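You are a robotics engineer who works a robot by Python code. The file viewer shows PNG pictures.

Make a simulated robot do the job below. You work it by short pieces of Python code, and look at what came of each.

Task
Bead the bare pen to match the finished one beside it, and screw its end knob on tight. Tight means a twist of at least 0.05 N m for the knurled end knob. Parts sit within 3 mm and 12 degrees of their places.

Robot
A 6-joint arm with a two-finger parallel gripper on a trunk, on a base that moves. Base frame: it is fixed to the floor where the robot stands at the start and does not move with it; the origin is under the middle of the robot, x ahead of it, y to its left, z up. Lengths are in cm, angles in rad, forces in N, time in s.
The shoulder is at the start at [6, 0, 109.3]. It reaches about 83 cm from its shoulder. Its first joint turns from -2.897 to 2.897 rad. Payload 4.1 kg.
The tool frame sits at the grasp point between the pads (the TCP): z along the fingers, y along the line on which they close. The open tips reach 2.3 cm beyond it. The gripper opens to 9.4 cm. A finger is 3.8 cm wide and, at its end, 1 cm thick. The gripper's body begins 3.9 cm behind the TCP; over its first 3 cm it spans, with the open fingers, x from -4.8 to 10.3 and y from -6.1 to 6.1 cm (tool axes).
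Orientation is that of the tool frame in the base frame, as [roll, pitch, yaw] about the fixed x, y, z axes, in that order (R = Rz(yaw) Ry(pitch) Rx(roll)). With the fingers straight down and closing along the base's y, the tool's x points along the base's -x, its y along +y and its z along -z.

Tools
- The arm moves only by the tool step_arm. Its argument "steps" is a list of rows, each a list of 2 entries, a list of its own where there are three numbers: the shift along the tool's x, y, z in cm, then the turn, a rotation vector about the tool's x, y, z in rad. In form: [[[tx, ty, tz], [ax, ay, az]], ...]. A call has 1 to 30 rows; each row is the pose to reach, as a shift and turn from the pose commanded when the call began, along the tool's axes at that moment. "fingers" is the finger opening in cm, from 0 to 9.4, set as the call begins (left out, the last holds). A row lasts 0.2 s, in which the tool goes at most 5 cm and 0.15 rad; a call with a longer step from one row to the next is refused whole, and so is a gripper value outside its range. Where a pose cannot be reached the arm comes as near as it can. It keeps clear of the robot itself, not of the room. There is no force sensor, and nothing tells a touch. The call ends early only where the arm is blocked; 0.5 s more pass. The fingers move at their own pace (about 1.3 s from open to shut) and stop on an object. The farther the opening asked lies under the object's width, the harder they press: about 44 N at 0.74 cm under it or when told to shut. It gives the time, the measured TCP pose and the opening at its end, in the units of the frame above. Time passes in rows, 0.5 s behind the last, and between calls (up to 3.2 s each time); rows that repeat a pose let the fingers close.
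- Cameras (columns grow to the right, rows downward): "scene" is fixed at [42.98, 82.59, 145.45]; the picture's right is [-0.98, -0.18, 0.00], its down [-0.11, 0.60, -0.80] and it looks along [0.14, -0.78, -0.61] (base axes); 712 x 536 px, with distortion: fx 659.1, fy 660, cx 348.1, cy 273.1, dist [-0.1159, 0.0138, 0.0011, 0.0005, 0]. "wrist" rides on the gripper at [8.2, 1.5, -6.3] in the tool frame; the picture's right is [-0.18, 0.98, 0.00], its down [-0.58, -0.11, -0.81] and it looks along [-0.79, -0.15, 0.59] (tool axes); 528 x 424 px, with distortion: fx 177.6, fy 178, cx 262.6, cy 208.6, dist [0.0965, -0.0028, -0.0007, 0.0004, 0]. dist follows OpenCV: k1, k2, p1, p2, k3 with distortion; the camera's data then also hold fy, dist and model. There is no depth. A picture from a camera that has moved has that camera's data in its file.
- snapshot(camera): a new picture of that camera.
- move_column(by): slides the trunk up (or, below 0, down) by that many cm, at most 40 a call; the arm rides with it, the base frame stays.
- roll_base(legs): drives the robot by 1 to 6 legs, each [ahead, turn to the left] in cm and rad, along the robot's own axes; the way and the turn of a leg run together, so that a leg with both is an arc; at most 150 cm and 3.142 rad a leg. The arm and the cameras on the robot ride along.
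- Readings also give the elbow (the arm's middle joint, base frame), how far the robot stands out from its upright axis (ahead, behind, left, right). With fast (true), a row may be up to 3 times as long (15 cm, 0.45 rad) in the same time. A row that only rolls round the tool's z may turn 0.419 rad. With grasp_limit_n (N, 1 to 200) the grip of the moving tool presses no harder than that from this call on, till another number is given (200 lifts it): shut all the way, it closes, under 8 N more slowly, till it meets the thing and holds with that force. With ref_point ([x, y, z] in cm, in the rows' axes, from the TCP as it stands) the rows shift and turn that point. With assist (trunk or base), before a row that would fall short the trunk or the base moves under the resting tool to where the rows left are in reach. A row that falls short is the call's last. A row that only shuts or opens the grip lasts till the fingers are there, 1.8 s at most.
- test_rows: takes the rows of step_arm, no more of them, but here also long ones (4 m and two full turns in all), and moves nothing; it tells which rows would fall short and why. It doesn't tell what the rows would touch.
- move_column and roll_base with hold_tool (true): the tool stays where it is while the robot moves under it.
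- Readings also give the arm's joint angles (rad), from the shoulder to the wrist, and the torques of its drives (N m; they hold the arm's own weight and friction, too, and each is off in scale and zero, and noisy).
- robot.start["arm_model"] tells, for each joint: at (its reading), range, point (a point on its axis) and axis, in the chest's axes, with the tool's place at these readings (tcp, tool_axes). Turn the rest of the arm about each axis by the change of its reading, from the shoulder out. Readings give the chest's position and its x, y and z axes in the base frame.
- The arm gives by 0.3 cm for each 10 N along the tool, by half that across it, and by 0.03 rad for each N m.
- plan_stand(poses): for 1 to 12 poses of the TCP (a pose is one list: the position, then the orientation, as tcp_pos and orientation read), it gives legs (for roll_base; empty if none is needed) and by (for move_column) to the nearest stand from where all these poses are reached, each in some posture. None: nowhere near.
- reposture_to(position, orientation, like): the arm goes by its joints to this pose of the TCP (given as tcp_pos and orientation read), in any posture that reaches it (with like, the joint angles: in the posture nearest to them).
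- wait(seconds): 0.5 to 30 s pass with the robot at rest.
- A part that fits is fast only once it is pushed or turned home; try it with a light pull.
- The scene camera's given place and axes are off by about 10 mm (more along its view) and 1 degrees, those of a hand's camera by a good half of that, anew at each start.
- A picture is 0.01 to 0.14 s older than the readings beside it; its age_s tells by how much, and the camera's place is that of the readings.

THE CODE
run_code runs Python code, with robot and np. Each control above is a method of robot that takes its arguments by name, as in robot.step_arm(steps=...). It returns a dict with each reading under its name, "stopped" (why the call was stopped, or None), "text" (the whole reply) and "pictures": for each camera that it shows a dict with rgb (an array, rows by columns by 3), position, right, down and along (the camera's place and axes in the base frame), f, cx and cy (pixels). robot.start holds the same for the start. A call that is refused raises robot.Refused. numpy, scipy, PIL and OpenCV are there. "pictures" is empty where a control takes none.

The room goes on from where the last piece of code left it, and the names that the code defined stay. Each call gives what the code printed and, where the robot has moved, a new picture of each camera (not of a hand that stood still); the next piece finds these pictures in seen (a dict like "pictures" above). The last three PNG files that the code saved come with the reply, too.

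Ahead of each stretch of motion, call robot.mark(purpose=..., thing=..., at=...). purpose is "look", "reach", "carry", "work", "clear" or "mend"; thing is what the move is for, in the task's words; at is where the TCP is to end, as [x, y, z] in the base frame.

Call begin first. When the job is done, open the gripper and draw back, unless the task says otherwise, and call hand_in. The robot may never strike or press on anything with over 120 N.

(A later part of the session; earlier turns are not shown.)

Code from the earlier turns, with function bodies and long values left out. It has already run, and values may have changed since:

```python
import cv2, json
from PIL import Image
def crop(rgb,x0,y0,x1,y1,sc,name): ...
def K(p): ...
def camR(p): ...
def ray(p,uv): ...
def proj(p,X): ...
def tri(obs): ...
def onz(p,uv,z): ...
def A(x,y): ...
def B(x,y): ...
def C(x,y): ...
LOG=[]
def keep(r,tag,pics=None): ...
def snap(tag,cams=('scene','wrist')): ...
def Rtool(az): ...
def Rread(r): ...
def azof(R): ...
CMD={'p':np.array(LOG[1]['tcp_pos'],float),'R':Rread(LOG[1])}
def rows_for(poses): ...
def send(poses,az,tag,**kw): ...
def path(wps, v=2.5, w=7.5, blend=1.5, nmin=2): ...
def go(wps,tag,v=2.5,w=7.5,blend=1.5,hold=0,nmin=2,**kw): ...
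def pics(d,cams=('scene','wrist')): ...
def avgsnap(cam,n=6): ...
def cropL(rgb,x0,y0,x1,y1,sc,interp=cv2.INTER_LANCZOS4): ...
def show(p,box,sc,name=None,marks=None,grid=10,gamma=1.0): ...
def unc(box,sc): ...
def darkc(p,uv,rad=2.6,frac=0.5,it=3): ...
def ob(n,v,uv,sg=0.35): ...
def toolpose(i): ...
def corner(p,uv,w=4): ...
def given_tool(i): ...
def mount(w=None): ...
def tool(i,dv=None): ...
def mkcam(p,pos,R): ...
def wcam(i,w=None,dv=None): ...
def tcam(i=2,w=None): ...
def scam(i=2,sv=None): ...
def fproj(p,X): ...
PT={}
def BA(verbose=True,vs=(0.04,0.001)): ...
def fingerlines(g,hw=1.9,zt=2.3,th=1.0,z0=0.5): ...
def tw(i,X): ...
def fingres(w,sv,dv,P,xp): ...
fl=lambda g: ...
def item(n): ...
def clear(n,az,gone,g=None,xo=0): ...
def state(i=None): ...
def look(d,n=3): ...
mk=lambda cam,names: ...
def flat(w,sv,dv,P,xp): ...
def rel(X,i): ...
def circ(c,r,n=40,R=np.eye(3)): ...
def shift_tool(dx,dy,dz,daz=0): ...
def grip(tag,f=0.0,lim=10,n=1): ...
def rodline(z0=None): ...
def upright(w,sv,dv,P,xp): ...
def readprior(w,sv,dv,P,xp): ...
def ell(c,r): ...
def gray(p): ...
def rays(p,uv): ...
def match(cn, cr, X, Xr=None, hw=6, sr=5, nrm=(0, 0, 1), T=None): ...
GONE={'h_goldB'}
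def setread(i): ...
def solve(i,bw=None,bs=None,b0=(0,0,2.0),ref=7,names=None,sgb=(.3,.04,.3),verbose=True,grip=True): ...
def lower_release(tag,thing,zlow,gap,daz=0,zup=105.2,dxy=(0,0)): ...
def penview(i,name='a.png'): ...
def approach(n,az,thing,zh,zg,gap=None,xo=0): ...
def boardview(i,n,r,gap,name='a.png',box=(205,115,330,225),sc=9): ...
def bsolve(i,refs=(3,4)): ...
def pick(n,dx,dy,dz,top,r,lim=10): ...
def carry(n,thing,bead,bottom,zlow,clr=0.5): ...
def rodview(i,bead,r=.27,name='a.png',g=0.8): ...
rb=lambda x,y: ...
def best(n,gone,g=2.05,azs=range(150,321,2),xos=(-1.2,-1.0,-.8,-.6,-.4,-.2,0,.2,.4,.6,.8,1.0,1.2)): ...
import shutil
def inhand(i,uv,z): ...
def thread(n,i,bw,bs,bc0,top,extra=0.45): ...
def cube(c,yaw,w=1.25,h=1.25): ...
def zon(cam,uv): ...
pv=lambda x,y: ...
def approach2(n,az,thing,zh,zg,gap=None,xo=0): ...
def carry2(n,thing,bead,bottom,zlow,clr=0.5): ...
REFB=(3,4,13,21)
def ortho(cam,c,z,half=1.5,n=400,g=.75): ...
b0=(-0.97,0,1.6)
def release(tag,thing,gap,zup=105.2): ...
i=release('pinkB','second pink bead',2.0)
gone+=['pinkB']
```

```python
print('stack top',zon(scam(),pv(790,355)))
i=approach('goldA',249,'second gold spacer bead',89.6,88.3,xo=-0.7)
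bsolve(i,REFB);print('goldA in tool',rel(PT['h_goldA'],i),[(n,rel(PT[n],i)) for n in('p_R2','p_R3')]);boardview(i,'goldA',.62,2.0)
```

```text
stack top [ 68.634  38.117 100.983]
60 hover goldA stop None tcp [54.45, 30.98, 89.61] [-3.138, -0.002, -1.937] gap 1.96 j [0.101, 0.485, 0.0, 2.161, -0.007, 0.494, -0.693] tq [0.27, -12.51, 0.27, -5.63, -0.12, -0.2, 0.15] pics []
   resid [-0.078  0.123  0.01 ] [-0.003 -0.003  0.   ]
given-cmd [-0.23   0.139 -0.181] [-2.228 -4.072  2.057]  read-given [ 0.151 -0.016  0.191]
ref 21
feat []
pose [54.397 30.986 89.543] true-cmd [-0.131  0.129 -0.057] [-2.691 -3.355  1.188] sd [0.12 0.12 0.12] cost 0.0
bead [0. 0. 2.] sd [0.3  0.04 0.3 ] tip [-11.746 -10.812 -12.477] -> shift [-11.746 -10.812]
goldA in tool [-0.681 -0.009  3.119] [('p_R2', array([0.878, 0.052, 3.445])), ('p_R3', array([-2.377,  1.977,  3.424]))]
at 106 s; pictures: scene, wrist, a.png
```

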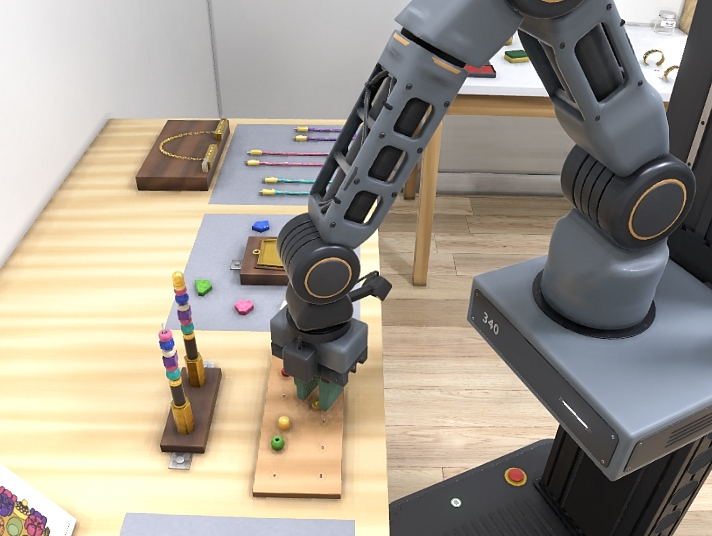

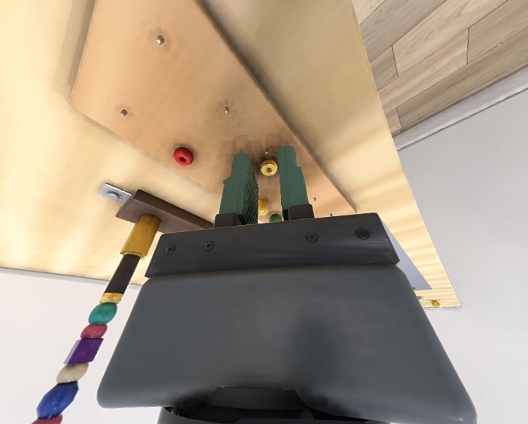

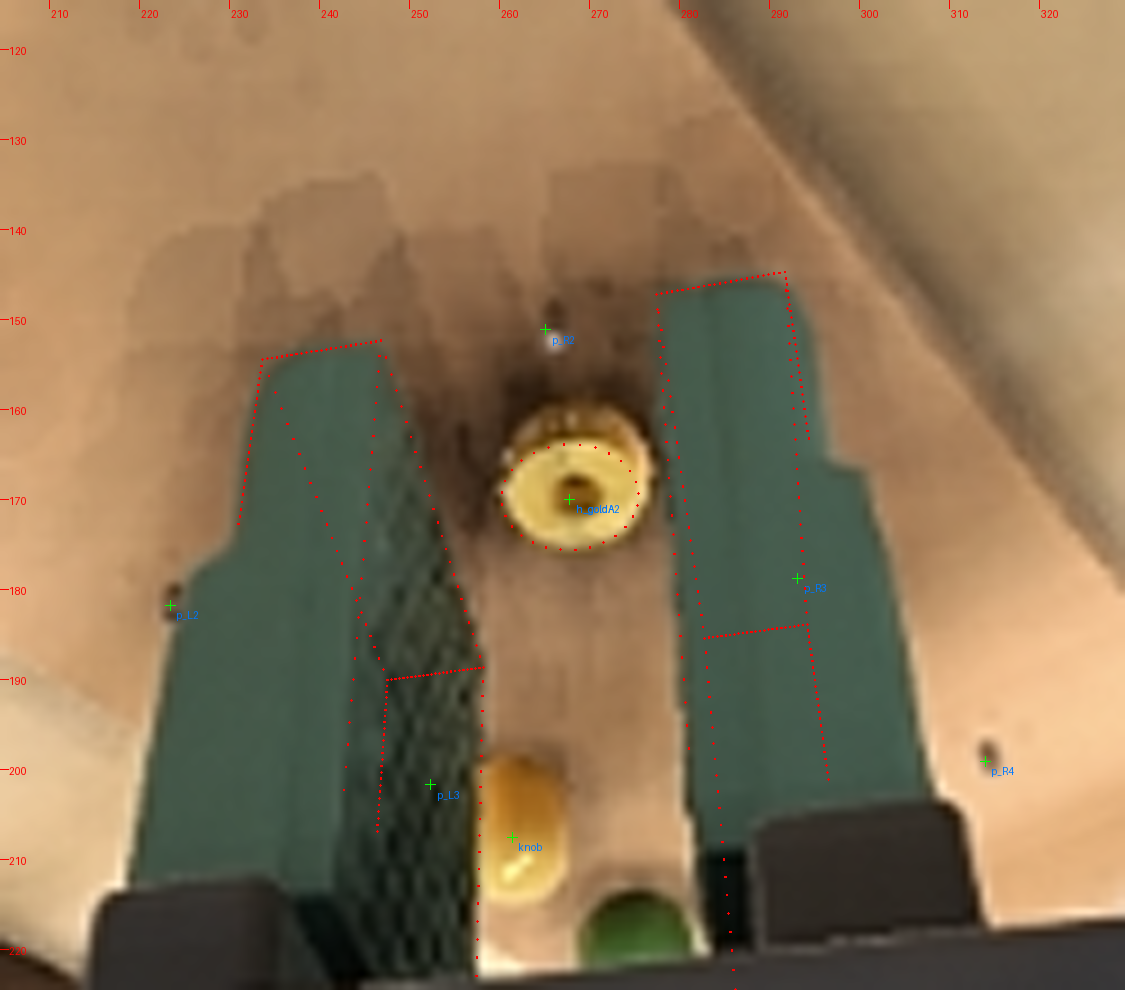

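```python
c=onz(tcam(),(268.5,169.8),3.15);print(c)
i=pick('goldA',float(c[0])+0.7,float(c[1]),1.22,1.95,.27); shutil.copy('a.png','b.png')
assert 1.1<LOG[i]['finger_gap']<1.4
GONE.add('h_goldA2')
b0=(-0.7,0,1.95)
OFFR=np.array([-0.205,0.15,0.0])
i=carry('goldA','second gold spacer bead',b0,2.47,103.7)
solve(i,b0=b0);rodview(i,b0)
```

```text
[-0.695  0.041  3.15 ]
61 down goldA stop None tcp [54.38, 30.97, 88.44] [-3.138, -0.002, -1.937] gap 1.96 j [0.101, 0.518, 0.0, 2.159, -0.007, 0.464, -0.693] tq [0.21, -12.42, 0.3, -5.66, -0.09, -0.16, 0.14] pics []
   resid [-0.108  0.103  0.06 ] [-0.003 -0.003  0.   ]
given-cmd [-0.134  0.179 -0.095] [-3.257 -2.378  1.284]  read-given [ 0.026 -0.076  0.155]
62 close goldA stop None tcp [54.38, 30.98, 88.42] [-3.138, -0.002, -1.937] gap 1.22 j [0.101, 0.518, 0.0, 2.159, -0.007, 0.464, -0.693] tq [0.43, -12.65, 0.36, -5.42, -0.11, -0.12, 0.1] pics []
   resid [-0.108  0.113  0.04 ] [-0.003 -0.003  0.   ]
given-cmd [-0.131  0.198 -0.114] [-3.231 -2.733  1.126]  read-given [ 0.023 -0.086  0.154]
63 over rod goldA stop None tcp [69.18, 37.47, 105.06] [3.138, -0.001, -1.034] gap 1.21 j [0.127, 0.606, 0.0, 1.374, -0.002, 1.166, -1.63] tq [0.5, -17.37, 0.41, -8.39, -0.14, -0.21, 0.15] pics []
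   resid [-0.03   0.096 -0.01 ] [-0.003  0.003  0.004]
given-cmd [-0.14   0.108  0.025] [-2.276  1.799  5.115]  read-given [ 0.11  -0.012 -0.035]
feat [('mat5', [-0.0, -0.1]), ('mat6', [0.1, -0.1]), ('sNR', [-0.1, 0.0]), ('sNL', [-0.0, -0.1]), ('bNL', [0.0, 0.3]), ('h_green', [0.1, -0.1]), ('p_L2', [-0.1, 0.2]), ('p_R5', [0.3, 0.0]), ('p_L5', [-0.1, -0.1])]
pose [ 69.082  37.505 105.008] true-cmd [-0.128  0.131 -0.062] [-2.464  2.698  5.179] sd [0.031 0.031 0.036] cost 3.9
bead [-0.7   0.    1.95] sd [0.3  0.04 0.3 ] tip [-0.758  0.042  2.958] -> shift [-0.058  0.042]
at 111 s; pictures: scene, wrist, b.png, a.png
```

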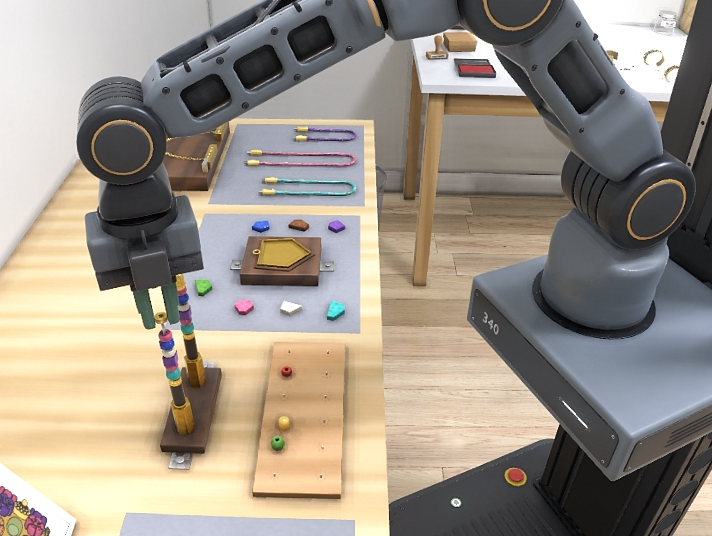

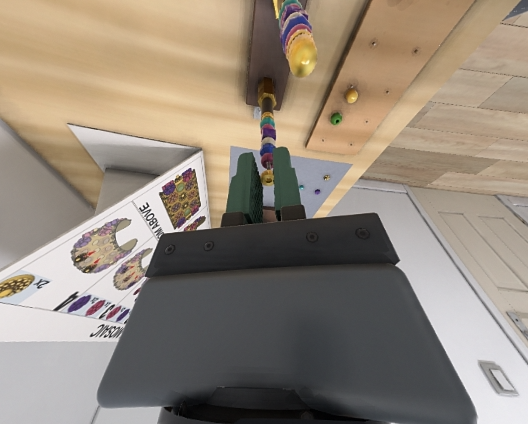

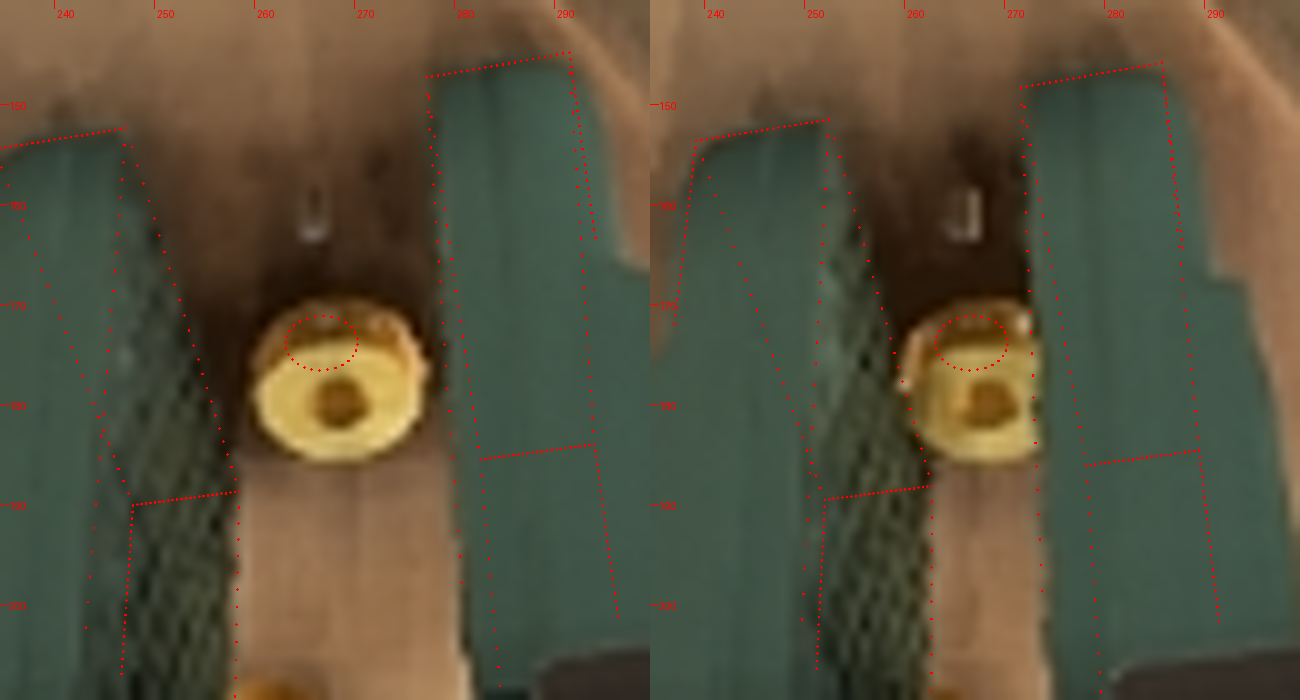

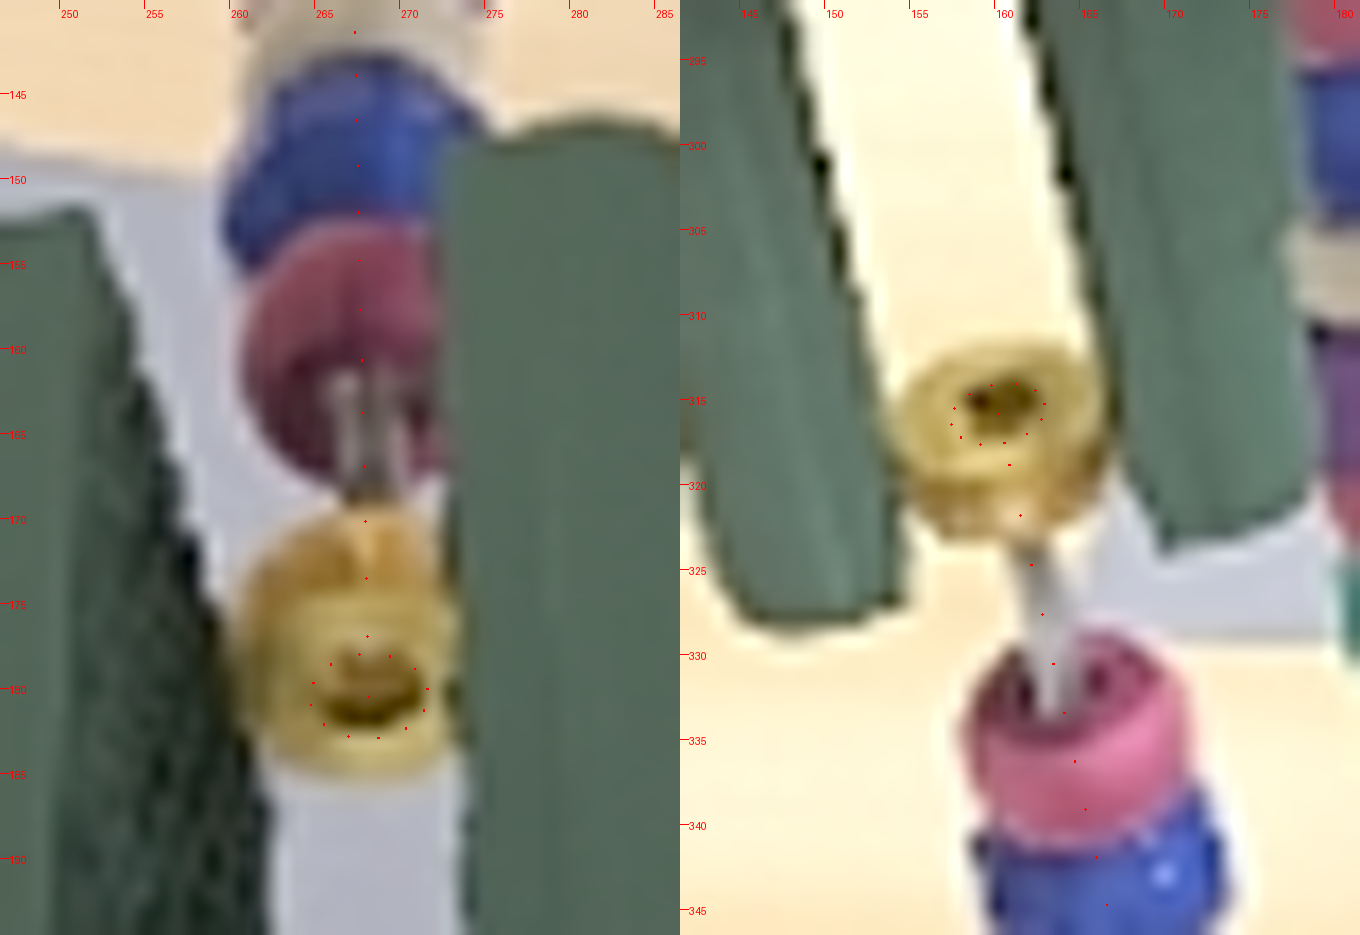

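```python
i=thread('goldA',i,(268.1,179.9),(160.2,315.3),(-0.7,0,1.95),1.95,extra=0.40)
```

```text
centre [-0.621  0.003  1.94 ] tip [-0.758  0.039  2.958] shift [-0.137  0.037]
64 thread goldA stop None tcp [69.0, 37.57, 103.76] [3.138, -0.001, -1.036] gap 1.21 j [0.126, 0.62, 0.0, 1.396, -0.002, 1.129, -1.625] tq [0.26, -16.62, 0.39, -8.43, -0.14, -0.16, 0.14] pics []
   resid [-0.109  0.097  0.098] [-0.003  0.003  0.002]
given-cmd [-0.278  0.128 -0.002] [-2.711  1.206  4.259]  read-given [ 0.169 -0.031  0.1  ]
tip [-0.555  0.009  1.523]
at 112 s; pictures: scene, wrist, a.png
```

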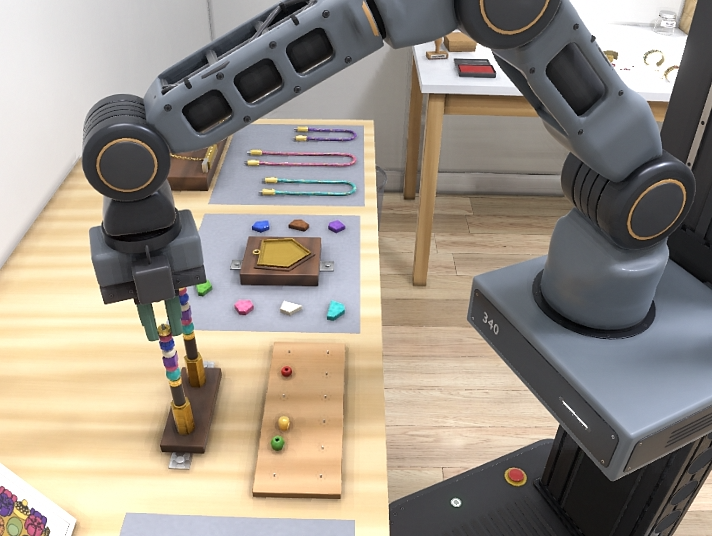

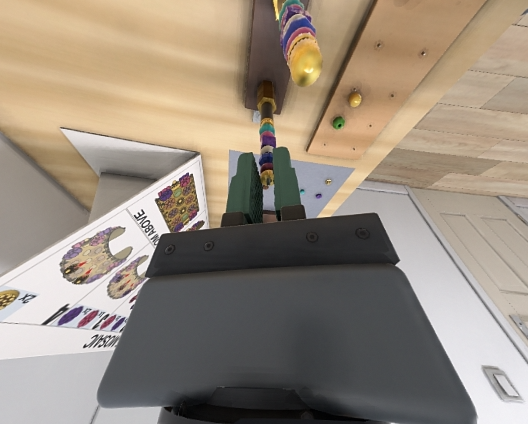

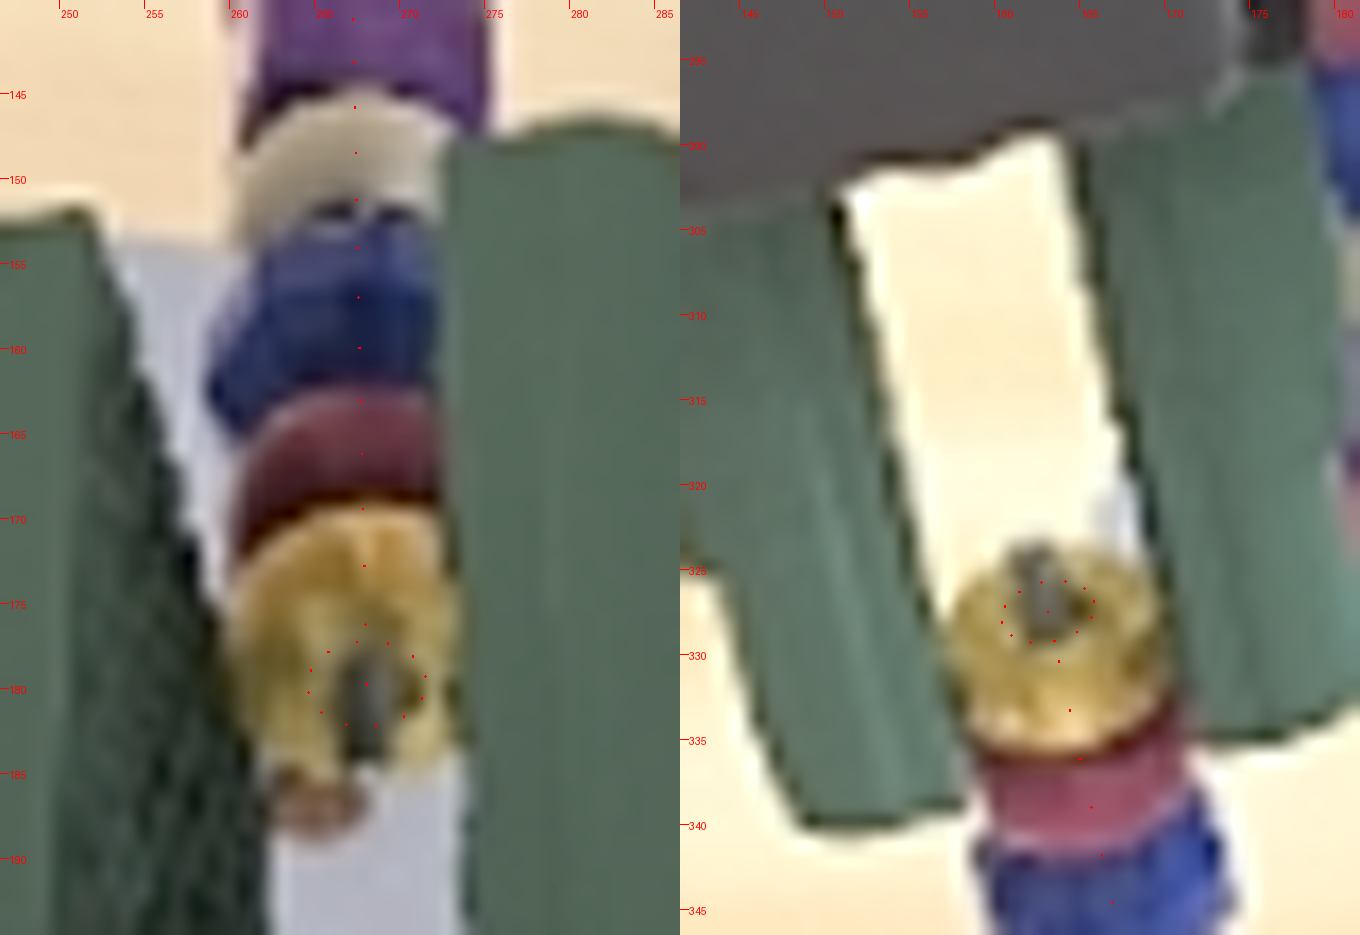

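```python
i=release('goldA','second gold spacer bead',2.0)
penview(i)
def knobpts(c,r=.56,hc=.95,hd=.55):
    P=[circ(c,r,24),circ(np.asarray(c)+[0,0,hc],r,24)]
    for a in(30,60,85): P.append(circ(np.asarray(c)+[0,0,hc+hd*np.sin(np.radians(a))],r*np.cos(np.radians(a)),24))
    return np.vstack(P)
def hull(cam,P):
    u=fproj(cam,P).astype(np.float32);h=cv2.convexHull(u)[:,0];o=[]
    for a,b in zip(h,np.roll(h,-1,0)):
        n=max(1,int(np.linalg.norm(b-a)/1.2));o+=[a+(b-a)*k/n for k in range(n)]
    return np.array(o)
def tile(cam,P,hw=16,sc=12):
    c=fproj(cam,P).mean(0).round().astype(int);return show(cam,(c[0]-hw,c[1]-hw,c[0]+hw,c[1]+hw),sc,None,marks=[hull(cam,P)],grid=0)
kb=np.r_[PT['knob'][:2],85.88]
P=knobpts(kb)
Image.fromarray(np.vstack([np.hstack([tile(c,P) for c in(scam(),wcam(3),wcam(13),wcam(7))]),np.hstack([tile(c,P) for c in(wcam(29),wcam(53),wcam(2),wcam(1))])])).save('b.png')
```

```text
65 open goldA stop None tcp [68.99, 37.57, 103.75] [3.138, -0.001, -1.036] gap 2.01 j [0.124, 0.62, 0.0, 1.396, -0.002, 1.129, -1.625] tq [0.21, -16.82, 0.4, -8.57, -0.12, -0.15, 0.1] pics []
   resid [-0.119  0.097  0.088] [-0.003  0.003  0.002]
66 rise goldA stop None tcp [69.02, 37.5, 105.24] [3.138, -0.001, -1.036] gap 2.01 j [0.124, 0.602, 0.0, 1.377, -0.002, 1.166, -1.625] tq [0.17, -16.55, 0.29, -8.72, -0.12, -0.11, 0.14] pics []
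   resid [-0.089  0.027  0.04 ] [-0.003  0.003  0.002]
given-cmd [-0.307  0.313 -0.025] [-1.738  3.573  4.762]  read-given [ 0.218 -0.286  0.065]
at 114 s; pictures: scene, wrist, a.png, b.png
```

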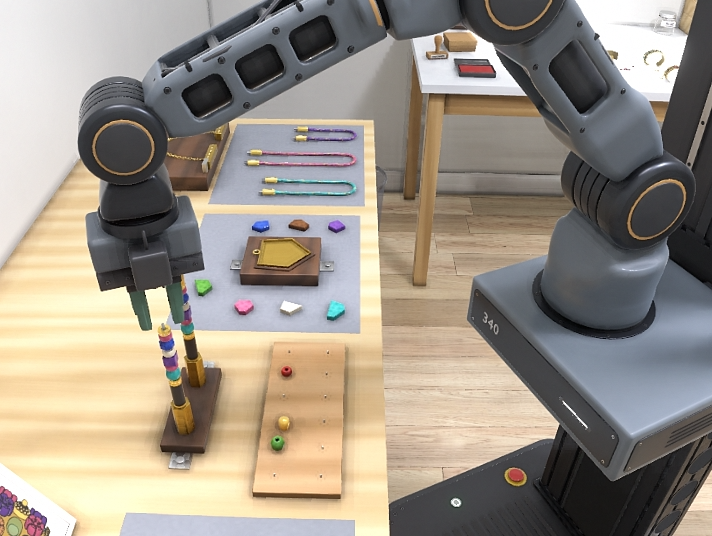

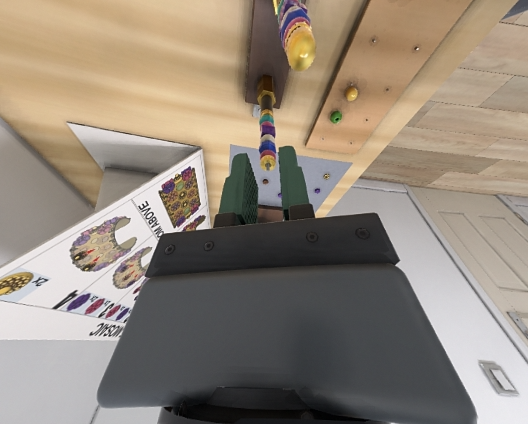

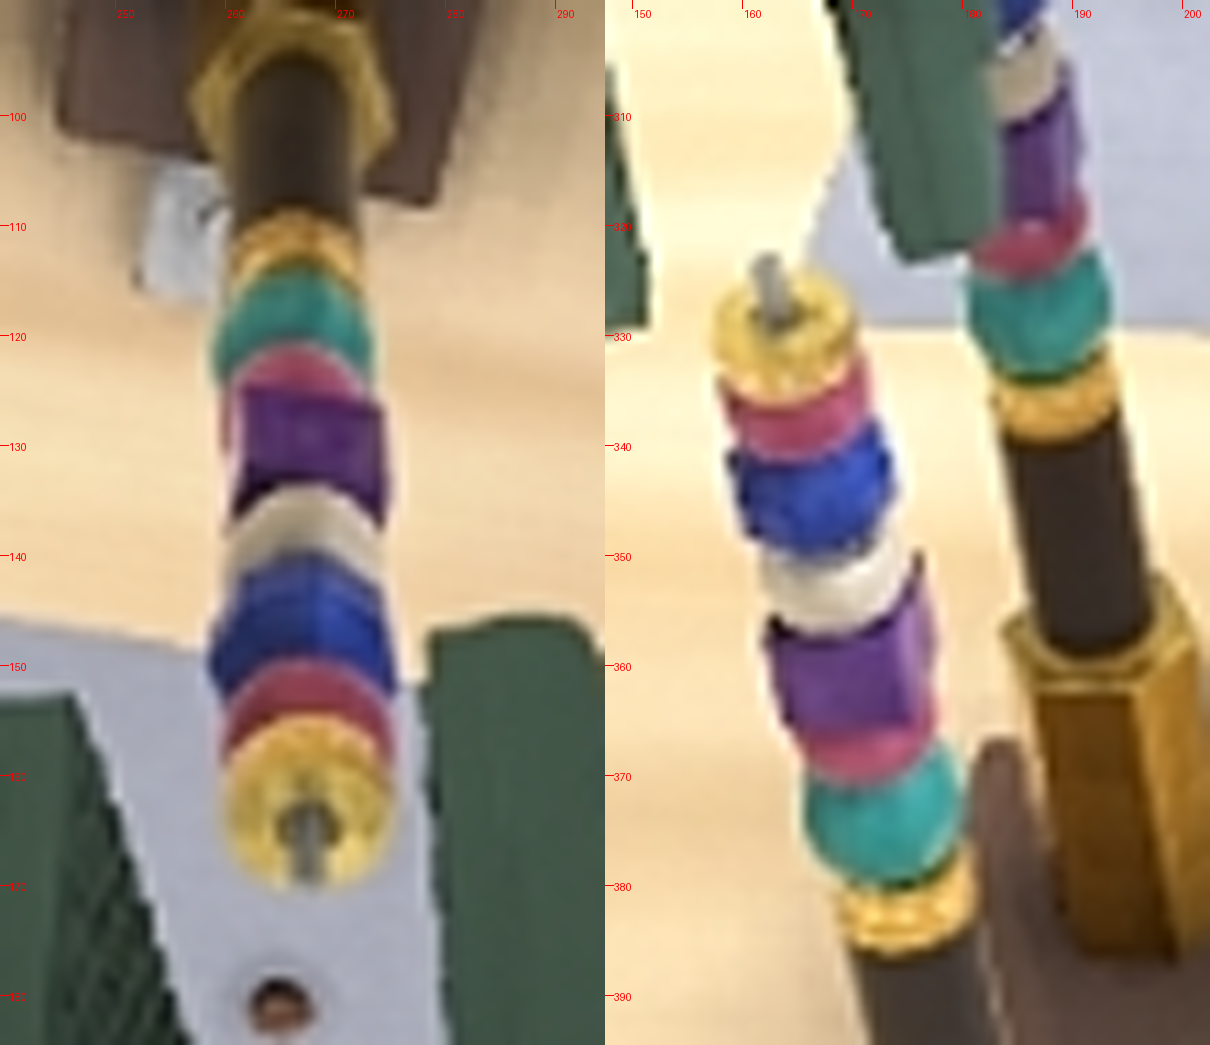

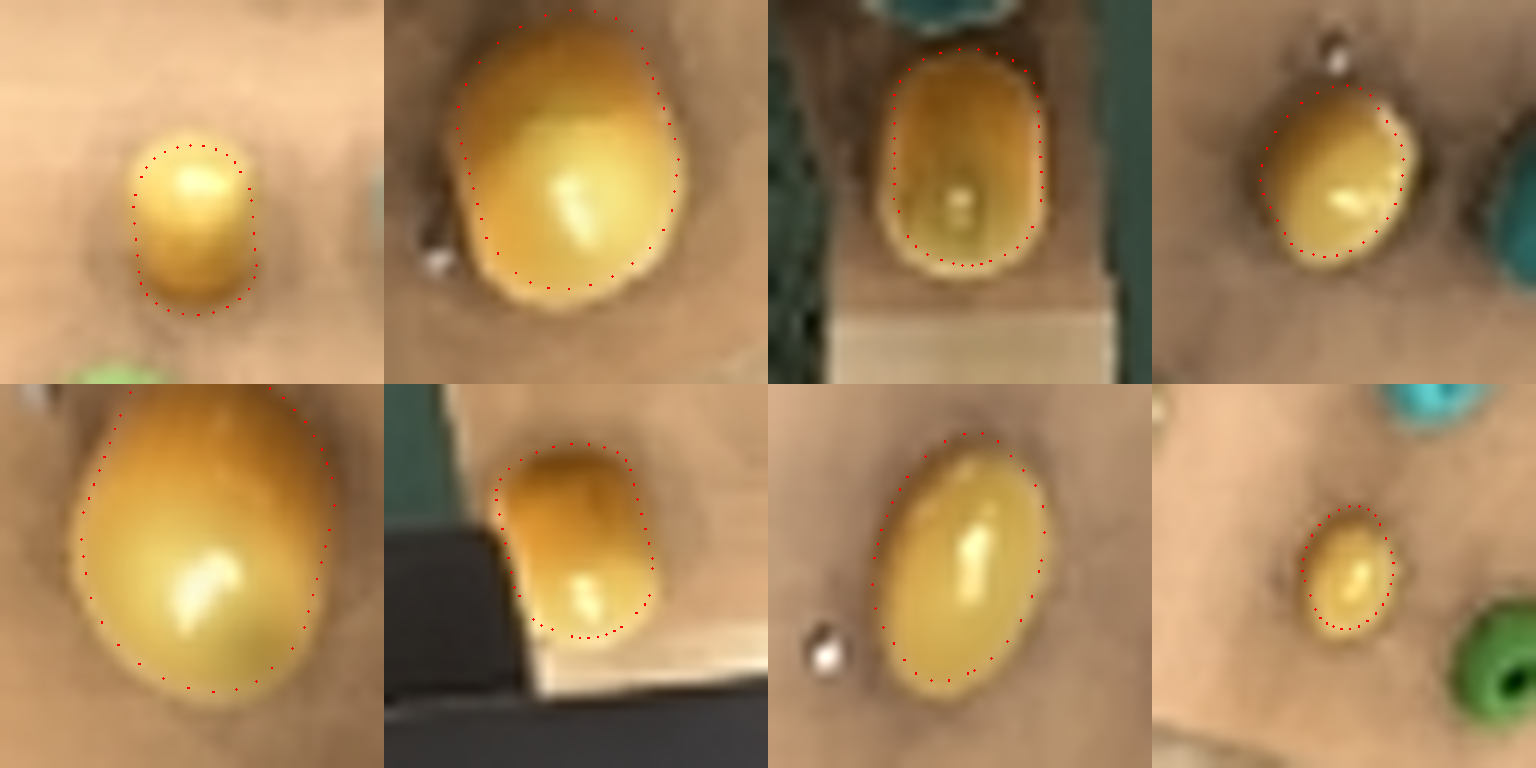

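```python
print('stack top',zon(scam(),pv(778,312)))
i=approach('knob',272,'end knob',90.2,88.72,xo=0.0)
bsolve(i,REFB+(29,60));
kb=np.r_[PT['knob'][:2],85.95]
print('knob base in tool',rel(kb,i),[(n,rel(PT[n],i)) for n in('p_L3','h_green')]);boardview(i,'knob',.05,2.0)
KS=dict(r=.59,hc=1.0,hd=.59)
show(LOG[i]['pictures']['wrist'],(245,135,290,185),16,'b.png',marks=[hull(wcam(i),knobpts(kb,**KS))],grid=5,gamma=.8)
```

```text
stack top [ 68.654  38.129 101.514]
67 hover knob stop None tcp [57.64, 35.57, 90.13] [-3.137, -0.003, -1.529] gap 2.01 j [0.044, 0.572, 0.0, 1.963, -0.009, 0.602, -1.042] tq [0.4, -14.74, 0.37, -6.37, -0.14, -0.07, 0.08] pics []
   resid [-0.199  0.173 -0.07 ] [-0.003 -0.005  0.007]
given-cmd [-0.314  0.25  -0.025] [-2.443 -6.274  9.103]  read-given [ 0.114 -0.077 -0.045]
ref 29
feat [('scrN', [-0.0, -0.0])]
pose [57.637 35.578 90.155] true-cmd [-0.202  0.181 -0.045] [-2.638 -5.531  7.933] sd [0.065 0.084 0.072] cost 0.1
bead [0. 0. 2.] sd [0.3  0.04 0.3 ] tip [ -2.042 -11.176 -11.84 ] -> shift [ -2.042 -11.176]
knob base in tool [ 0.072 -0.056  4.206] [('p_L3', array([ 0.865, -0.66 ,  4.072])), ('h_green', array([-2.86 , -0.178,  2.874]))]
at 117 s; pictures: scene, wrist, a.png, b.png
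```

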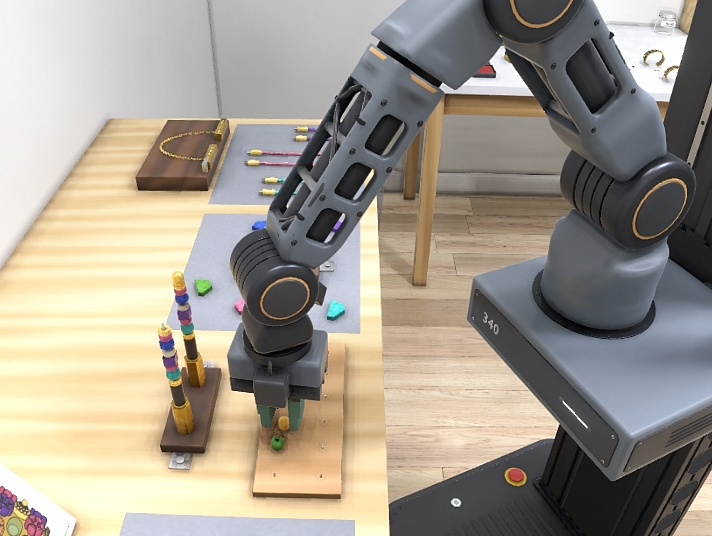

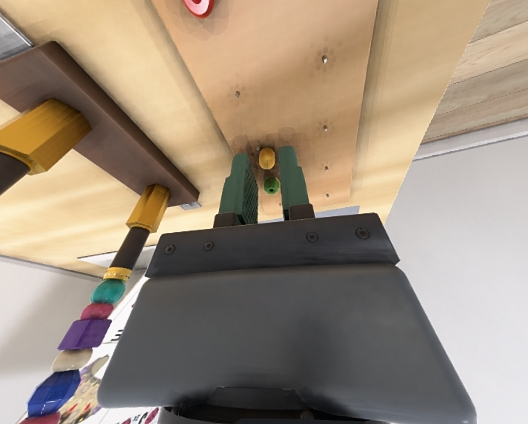

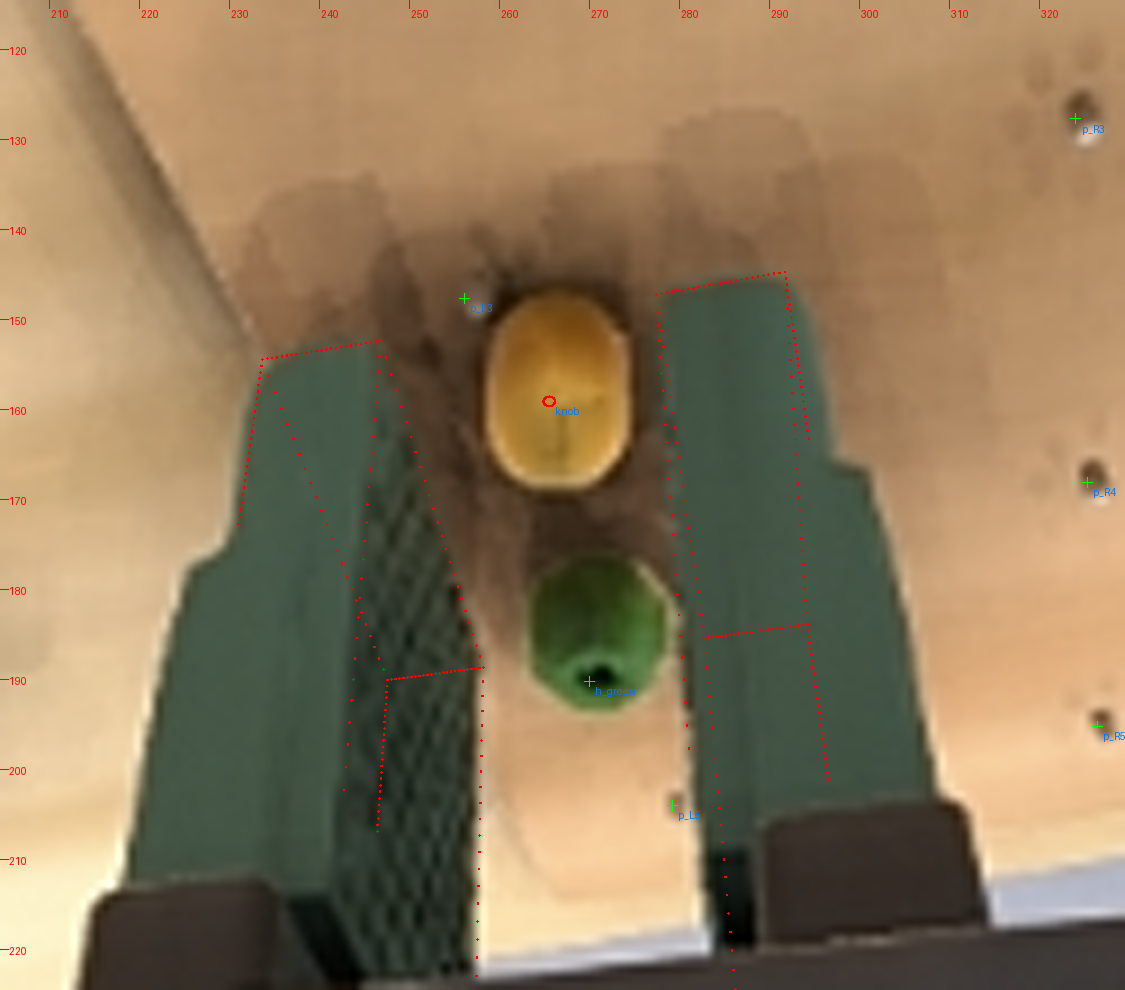

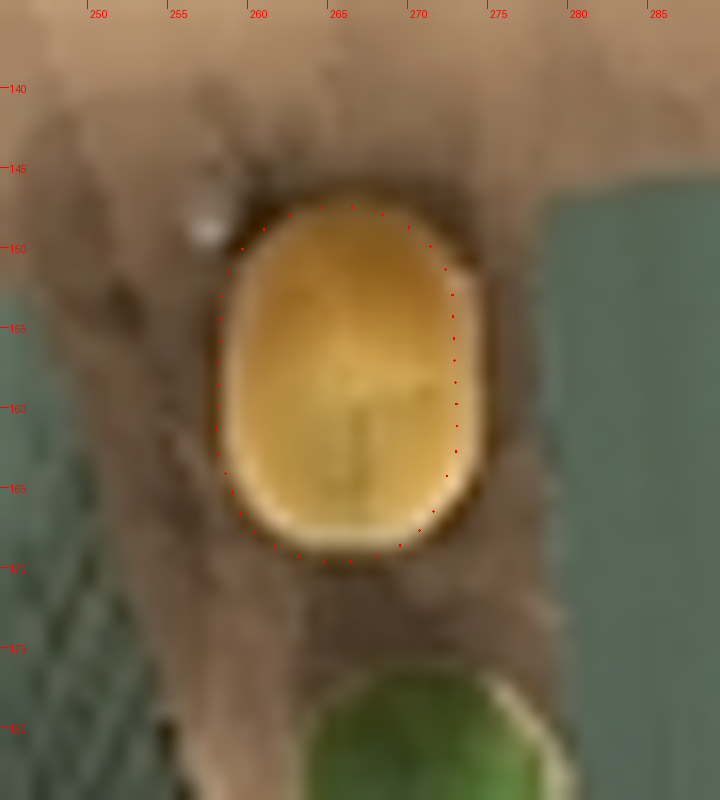

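```python
i=pick('knob',0.11,0.025,1.42,2.78,.59,lim=12); shutil.copy('a.png','b.png')
assert 1.0<LOG[i]['finger_gap']<1.4
b0=(0,0,2.78)
i=carry('knob','end knob',b0,2.80,104.6,clr=0.45)
solve(i,b0=b0)
def knobview(i,b,name='a.png',g=.8,wb=(247,145,287,200),sb_=(142,295,182,350)):
    W=LOG[i]['pictures']['wrist'];S=LOG[i]['pictures']['scene']
    P=np.asarray(b)+knobpts([0,0,0],**KS)*[1,1,-1]
    ax=np.array([[b[0],b[1],z] for z in np.linspace(b[2],7,14)])
    a=show(W,wb,17,None,marks=[hull(tcam(),P),fproj(tcam(),ax)],grid=5,gamma=g)
    c=show(S,sb_,17,None,marks=[hull(scam(),tw(i,P)),fproj(scam(),tw(i,ax))],grid=5,gamma=g)
    Image.fromarray(np.hstack([a,c])).save(name)
KS=dict(r=.61,hc=1.0,hd=.59)
knobview(i,b0)
```

```text
68 down knob stop None tcp [57.69, 35.54, 88.78] [-3.137, -0.003, -1.529] gap 2.01 j [0.045, 0.606, 0.0, 1.963, -0.009, 0.569, -1.044] tq [0.3, -14.36, 0.27, -6.46, -0.13, -0.15, 0.11] pics []
   resid [-0.128  0.254  0.   ] [-0.003 -0.005  0.007]
given-cmd [-0.363  0.246  0.011] [-1.455 -4.702  7.989]  read-given [ 0.235  0.008 -0.011]
69 close knob stop None tcp [57.64, 35.42, 88.77] [-3.136, -0.003, -1.534] gap 1.16 j [0.047, 0.606, 0.0, 1.965, -0.009, 0.567, -1.04] tq [0.23, -14.32, 0.24, -6.24, -0.12, -0.15, 0.1] pics []
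   resid [-0.178  0.134 -0.01 ] [-0.003 -0.006  0.002]
given-cmd [-0.151  0.231  0.001] [-2.891 -5.936  2.643]  read-given [-0.027 -0.097 -0.011]
70 over rod knob stop None tcp [68.76, 38.06, 105.32] [3.14, 0.001, -1.038] gap 1.16 j [0.115, 0.6, 0.0, 1.375, 0.0, 1.168, -1.614] tq [-0.09, -17.14, 0.37, -8.25, -0.13, -0.24, 0.15] pics []
   resid [-0.095  0.083 -0.03 ] [0.    0.002 0.   ]
given-cmd [-0.31   0.065 -0.008] [-1.712 -0.701  2.78 ]  read-given [ 0.216  0.018 -0.022]
feat [('mat5', [-0.2, -0.0]), ('mat6', [0.1, 0.0]), ('sNR', [-0.0, 0.1]), ('sNL', [0.1, -0.1]), ('bNL', [0.0, 0.0]), ('h_green', [0.0, -0.1]), ('p_L2', [-0.2, 0.0]), ('p_R5', [0.3, 0.2]), ('p_L5', [-0.1, -0.1])]
pose [ 68.702  38.101 105.303] true-cmd [-0.153  0.124 -0.047] [-0.32  1.    1.71] sd [0.03  0.031 0.036] cost 3.1
bead [0.   0.   2.78] sd [0.3  0.04 0.3 ] tip [-0.048  0.028  3.253] -> shift [-0.048  0.028]
at 122 s; pictures: scene, wrist, b.png, a.png
```

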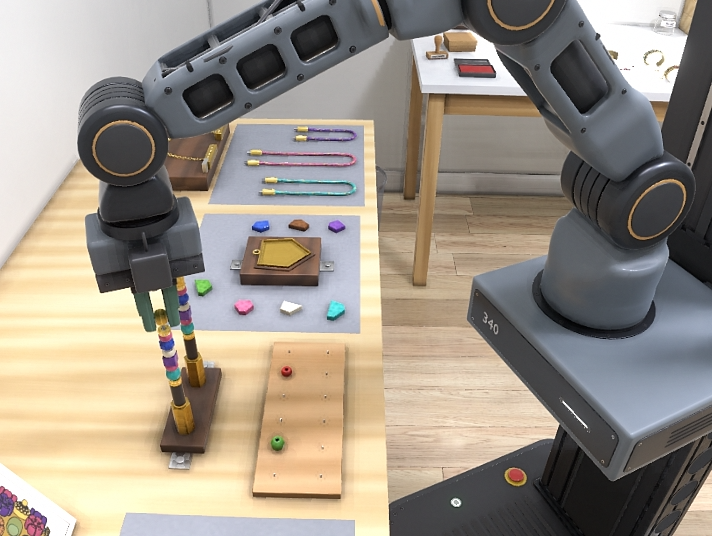

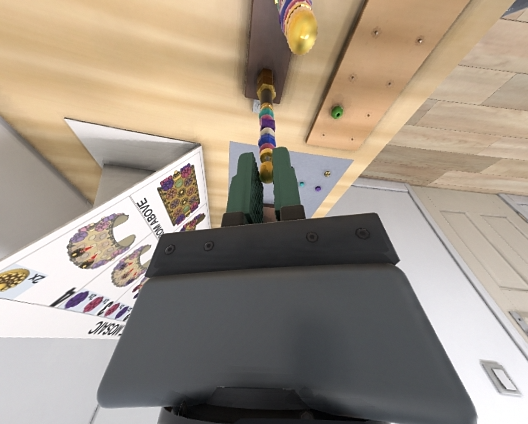

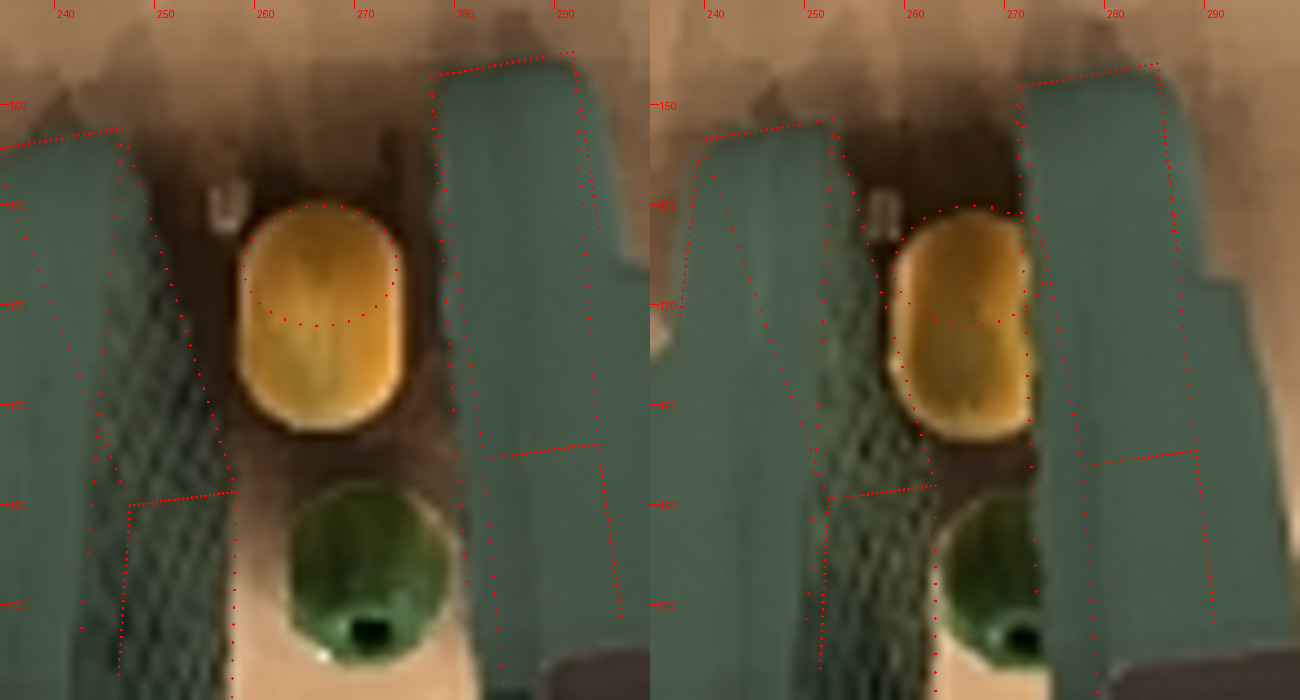

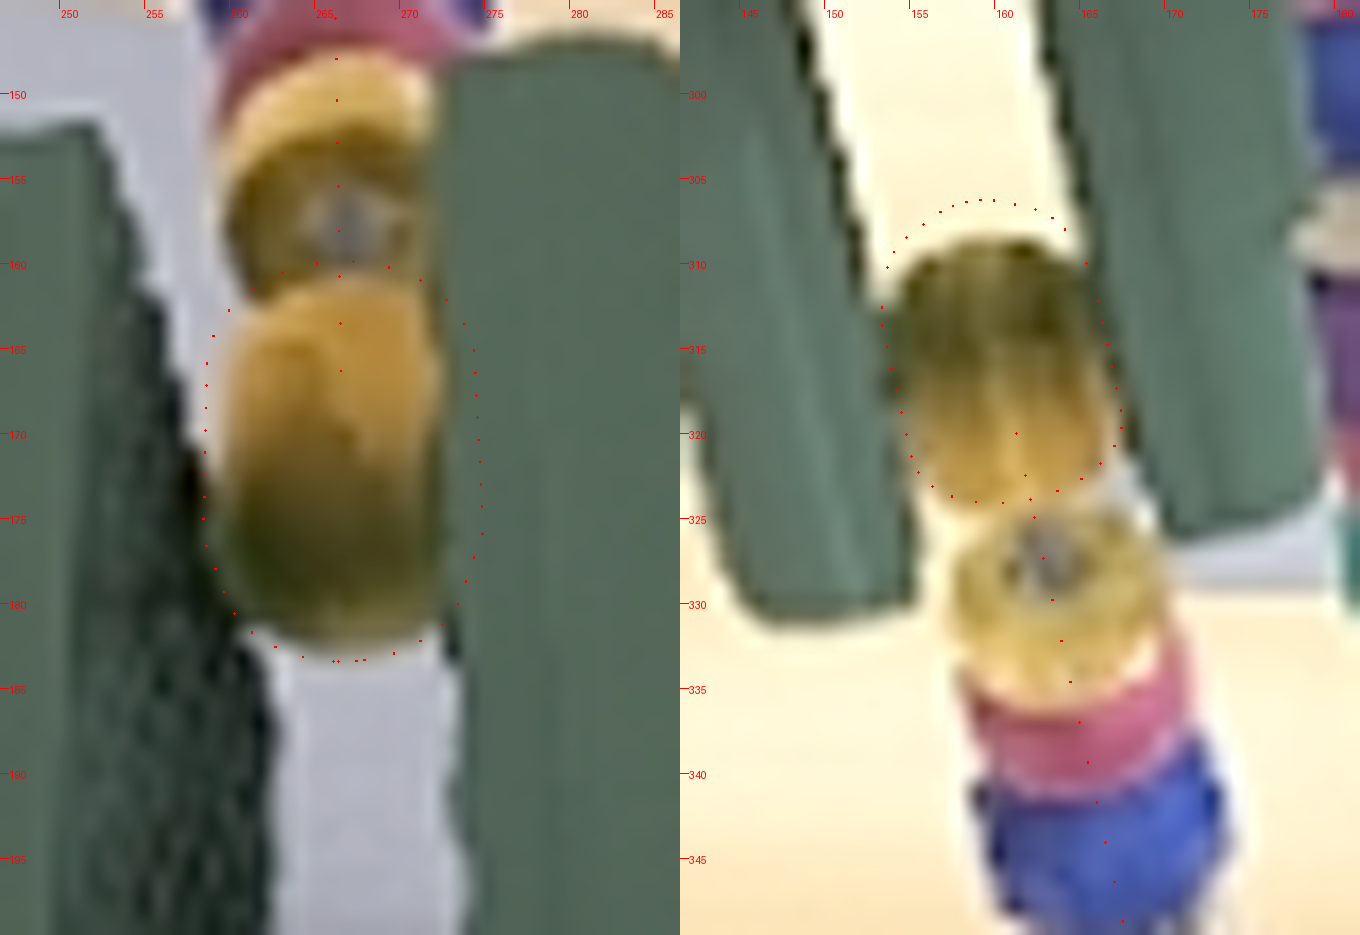

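```python
KB=np.array([-0.07,0,2.82])
i=look(go([shift_tool(0.025,0.028,0.2),shift_tool(0.025,0.028,0.62)],'seat knob',v=0.25,nmin=3,blend=0.8))
solve(i,b0=KB);knobview(i,KB)
```

```text
71 seat knob stop None tcp [68.74, 38.09, 104.75] [-3.141, 0.001, -1.038] gap 1.16 j [0.115, 0.602, 0.0, 1.389, 0.0, 1.148, -1.613] tq [-0.08, -16.64, 0.37, -8.41, -0.12, -0.22, 0.18] pics []
   resid [-0.103  0.149  0.02 ] [ 0.001 -0.     0.   ]
given-cmd [-0.346  0.224  0.007] [ 0.24  -0.936  2.634]  read-given [ 0.243 -0.075  0.013]
feat [('mat5', [-0.0, 0.1]), ('mat6', [0.0, -0.0]), ('sNR', [-0.0, -0.1]), ('sNL', [0.0, -0.1]), ('bNL', [0.0, 0.1]), ('h_green', [0.0, -0.0]), ('p_L2', [-0.2, 0.0]), ('p_R5', [0.1, 0.3]), ('p_L5', [0.1, -0.1])]
pose [ 68.66   38.062 104.684] true-cmd [-0.183  0.12  -0.046] [1.032 0.046 1.702] sd [0.03  0.03  0.035] cost 3.0
bead [-0.07  0.    2.82] sd [0.3  0.04 0.3 ] tip [-0.059 -0.023  2.634] -> shift [ 0.011 -0.023]
at 123 s; pictures: scene, wrist, a.png
```

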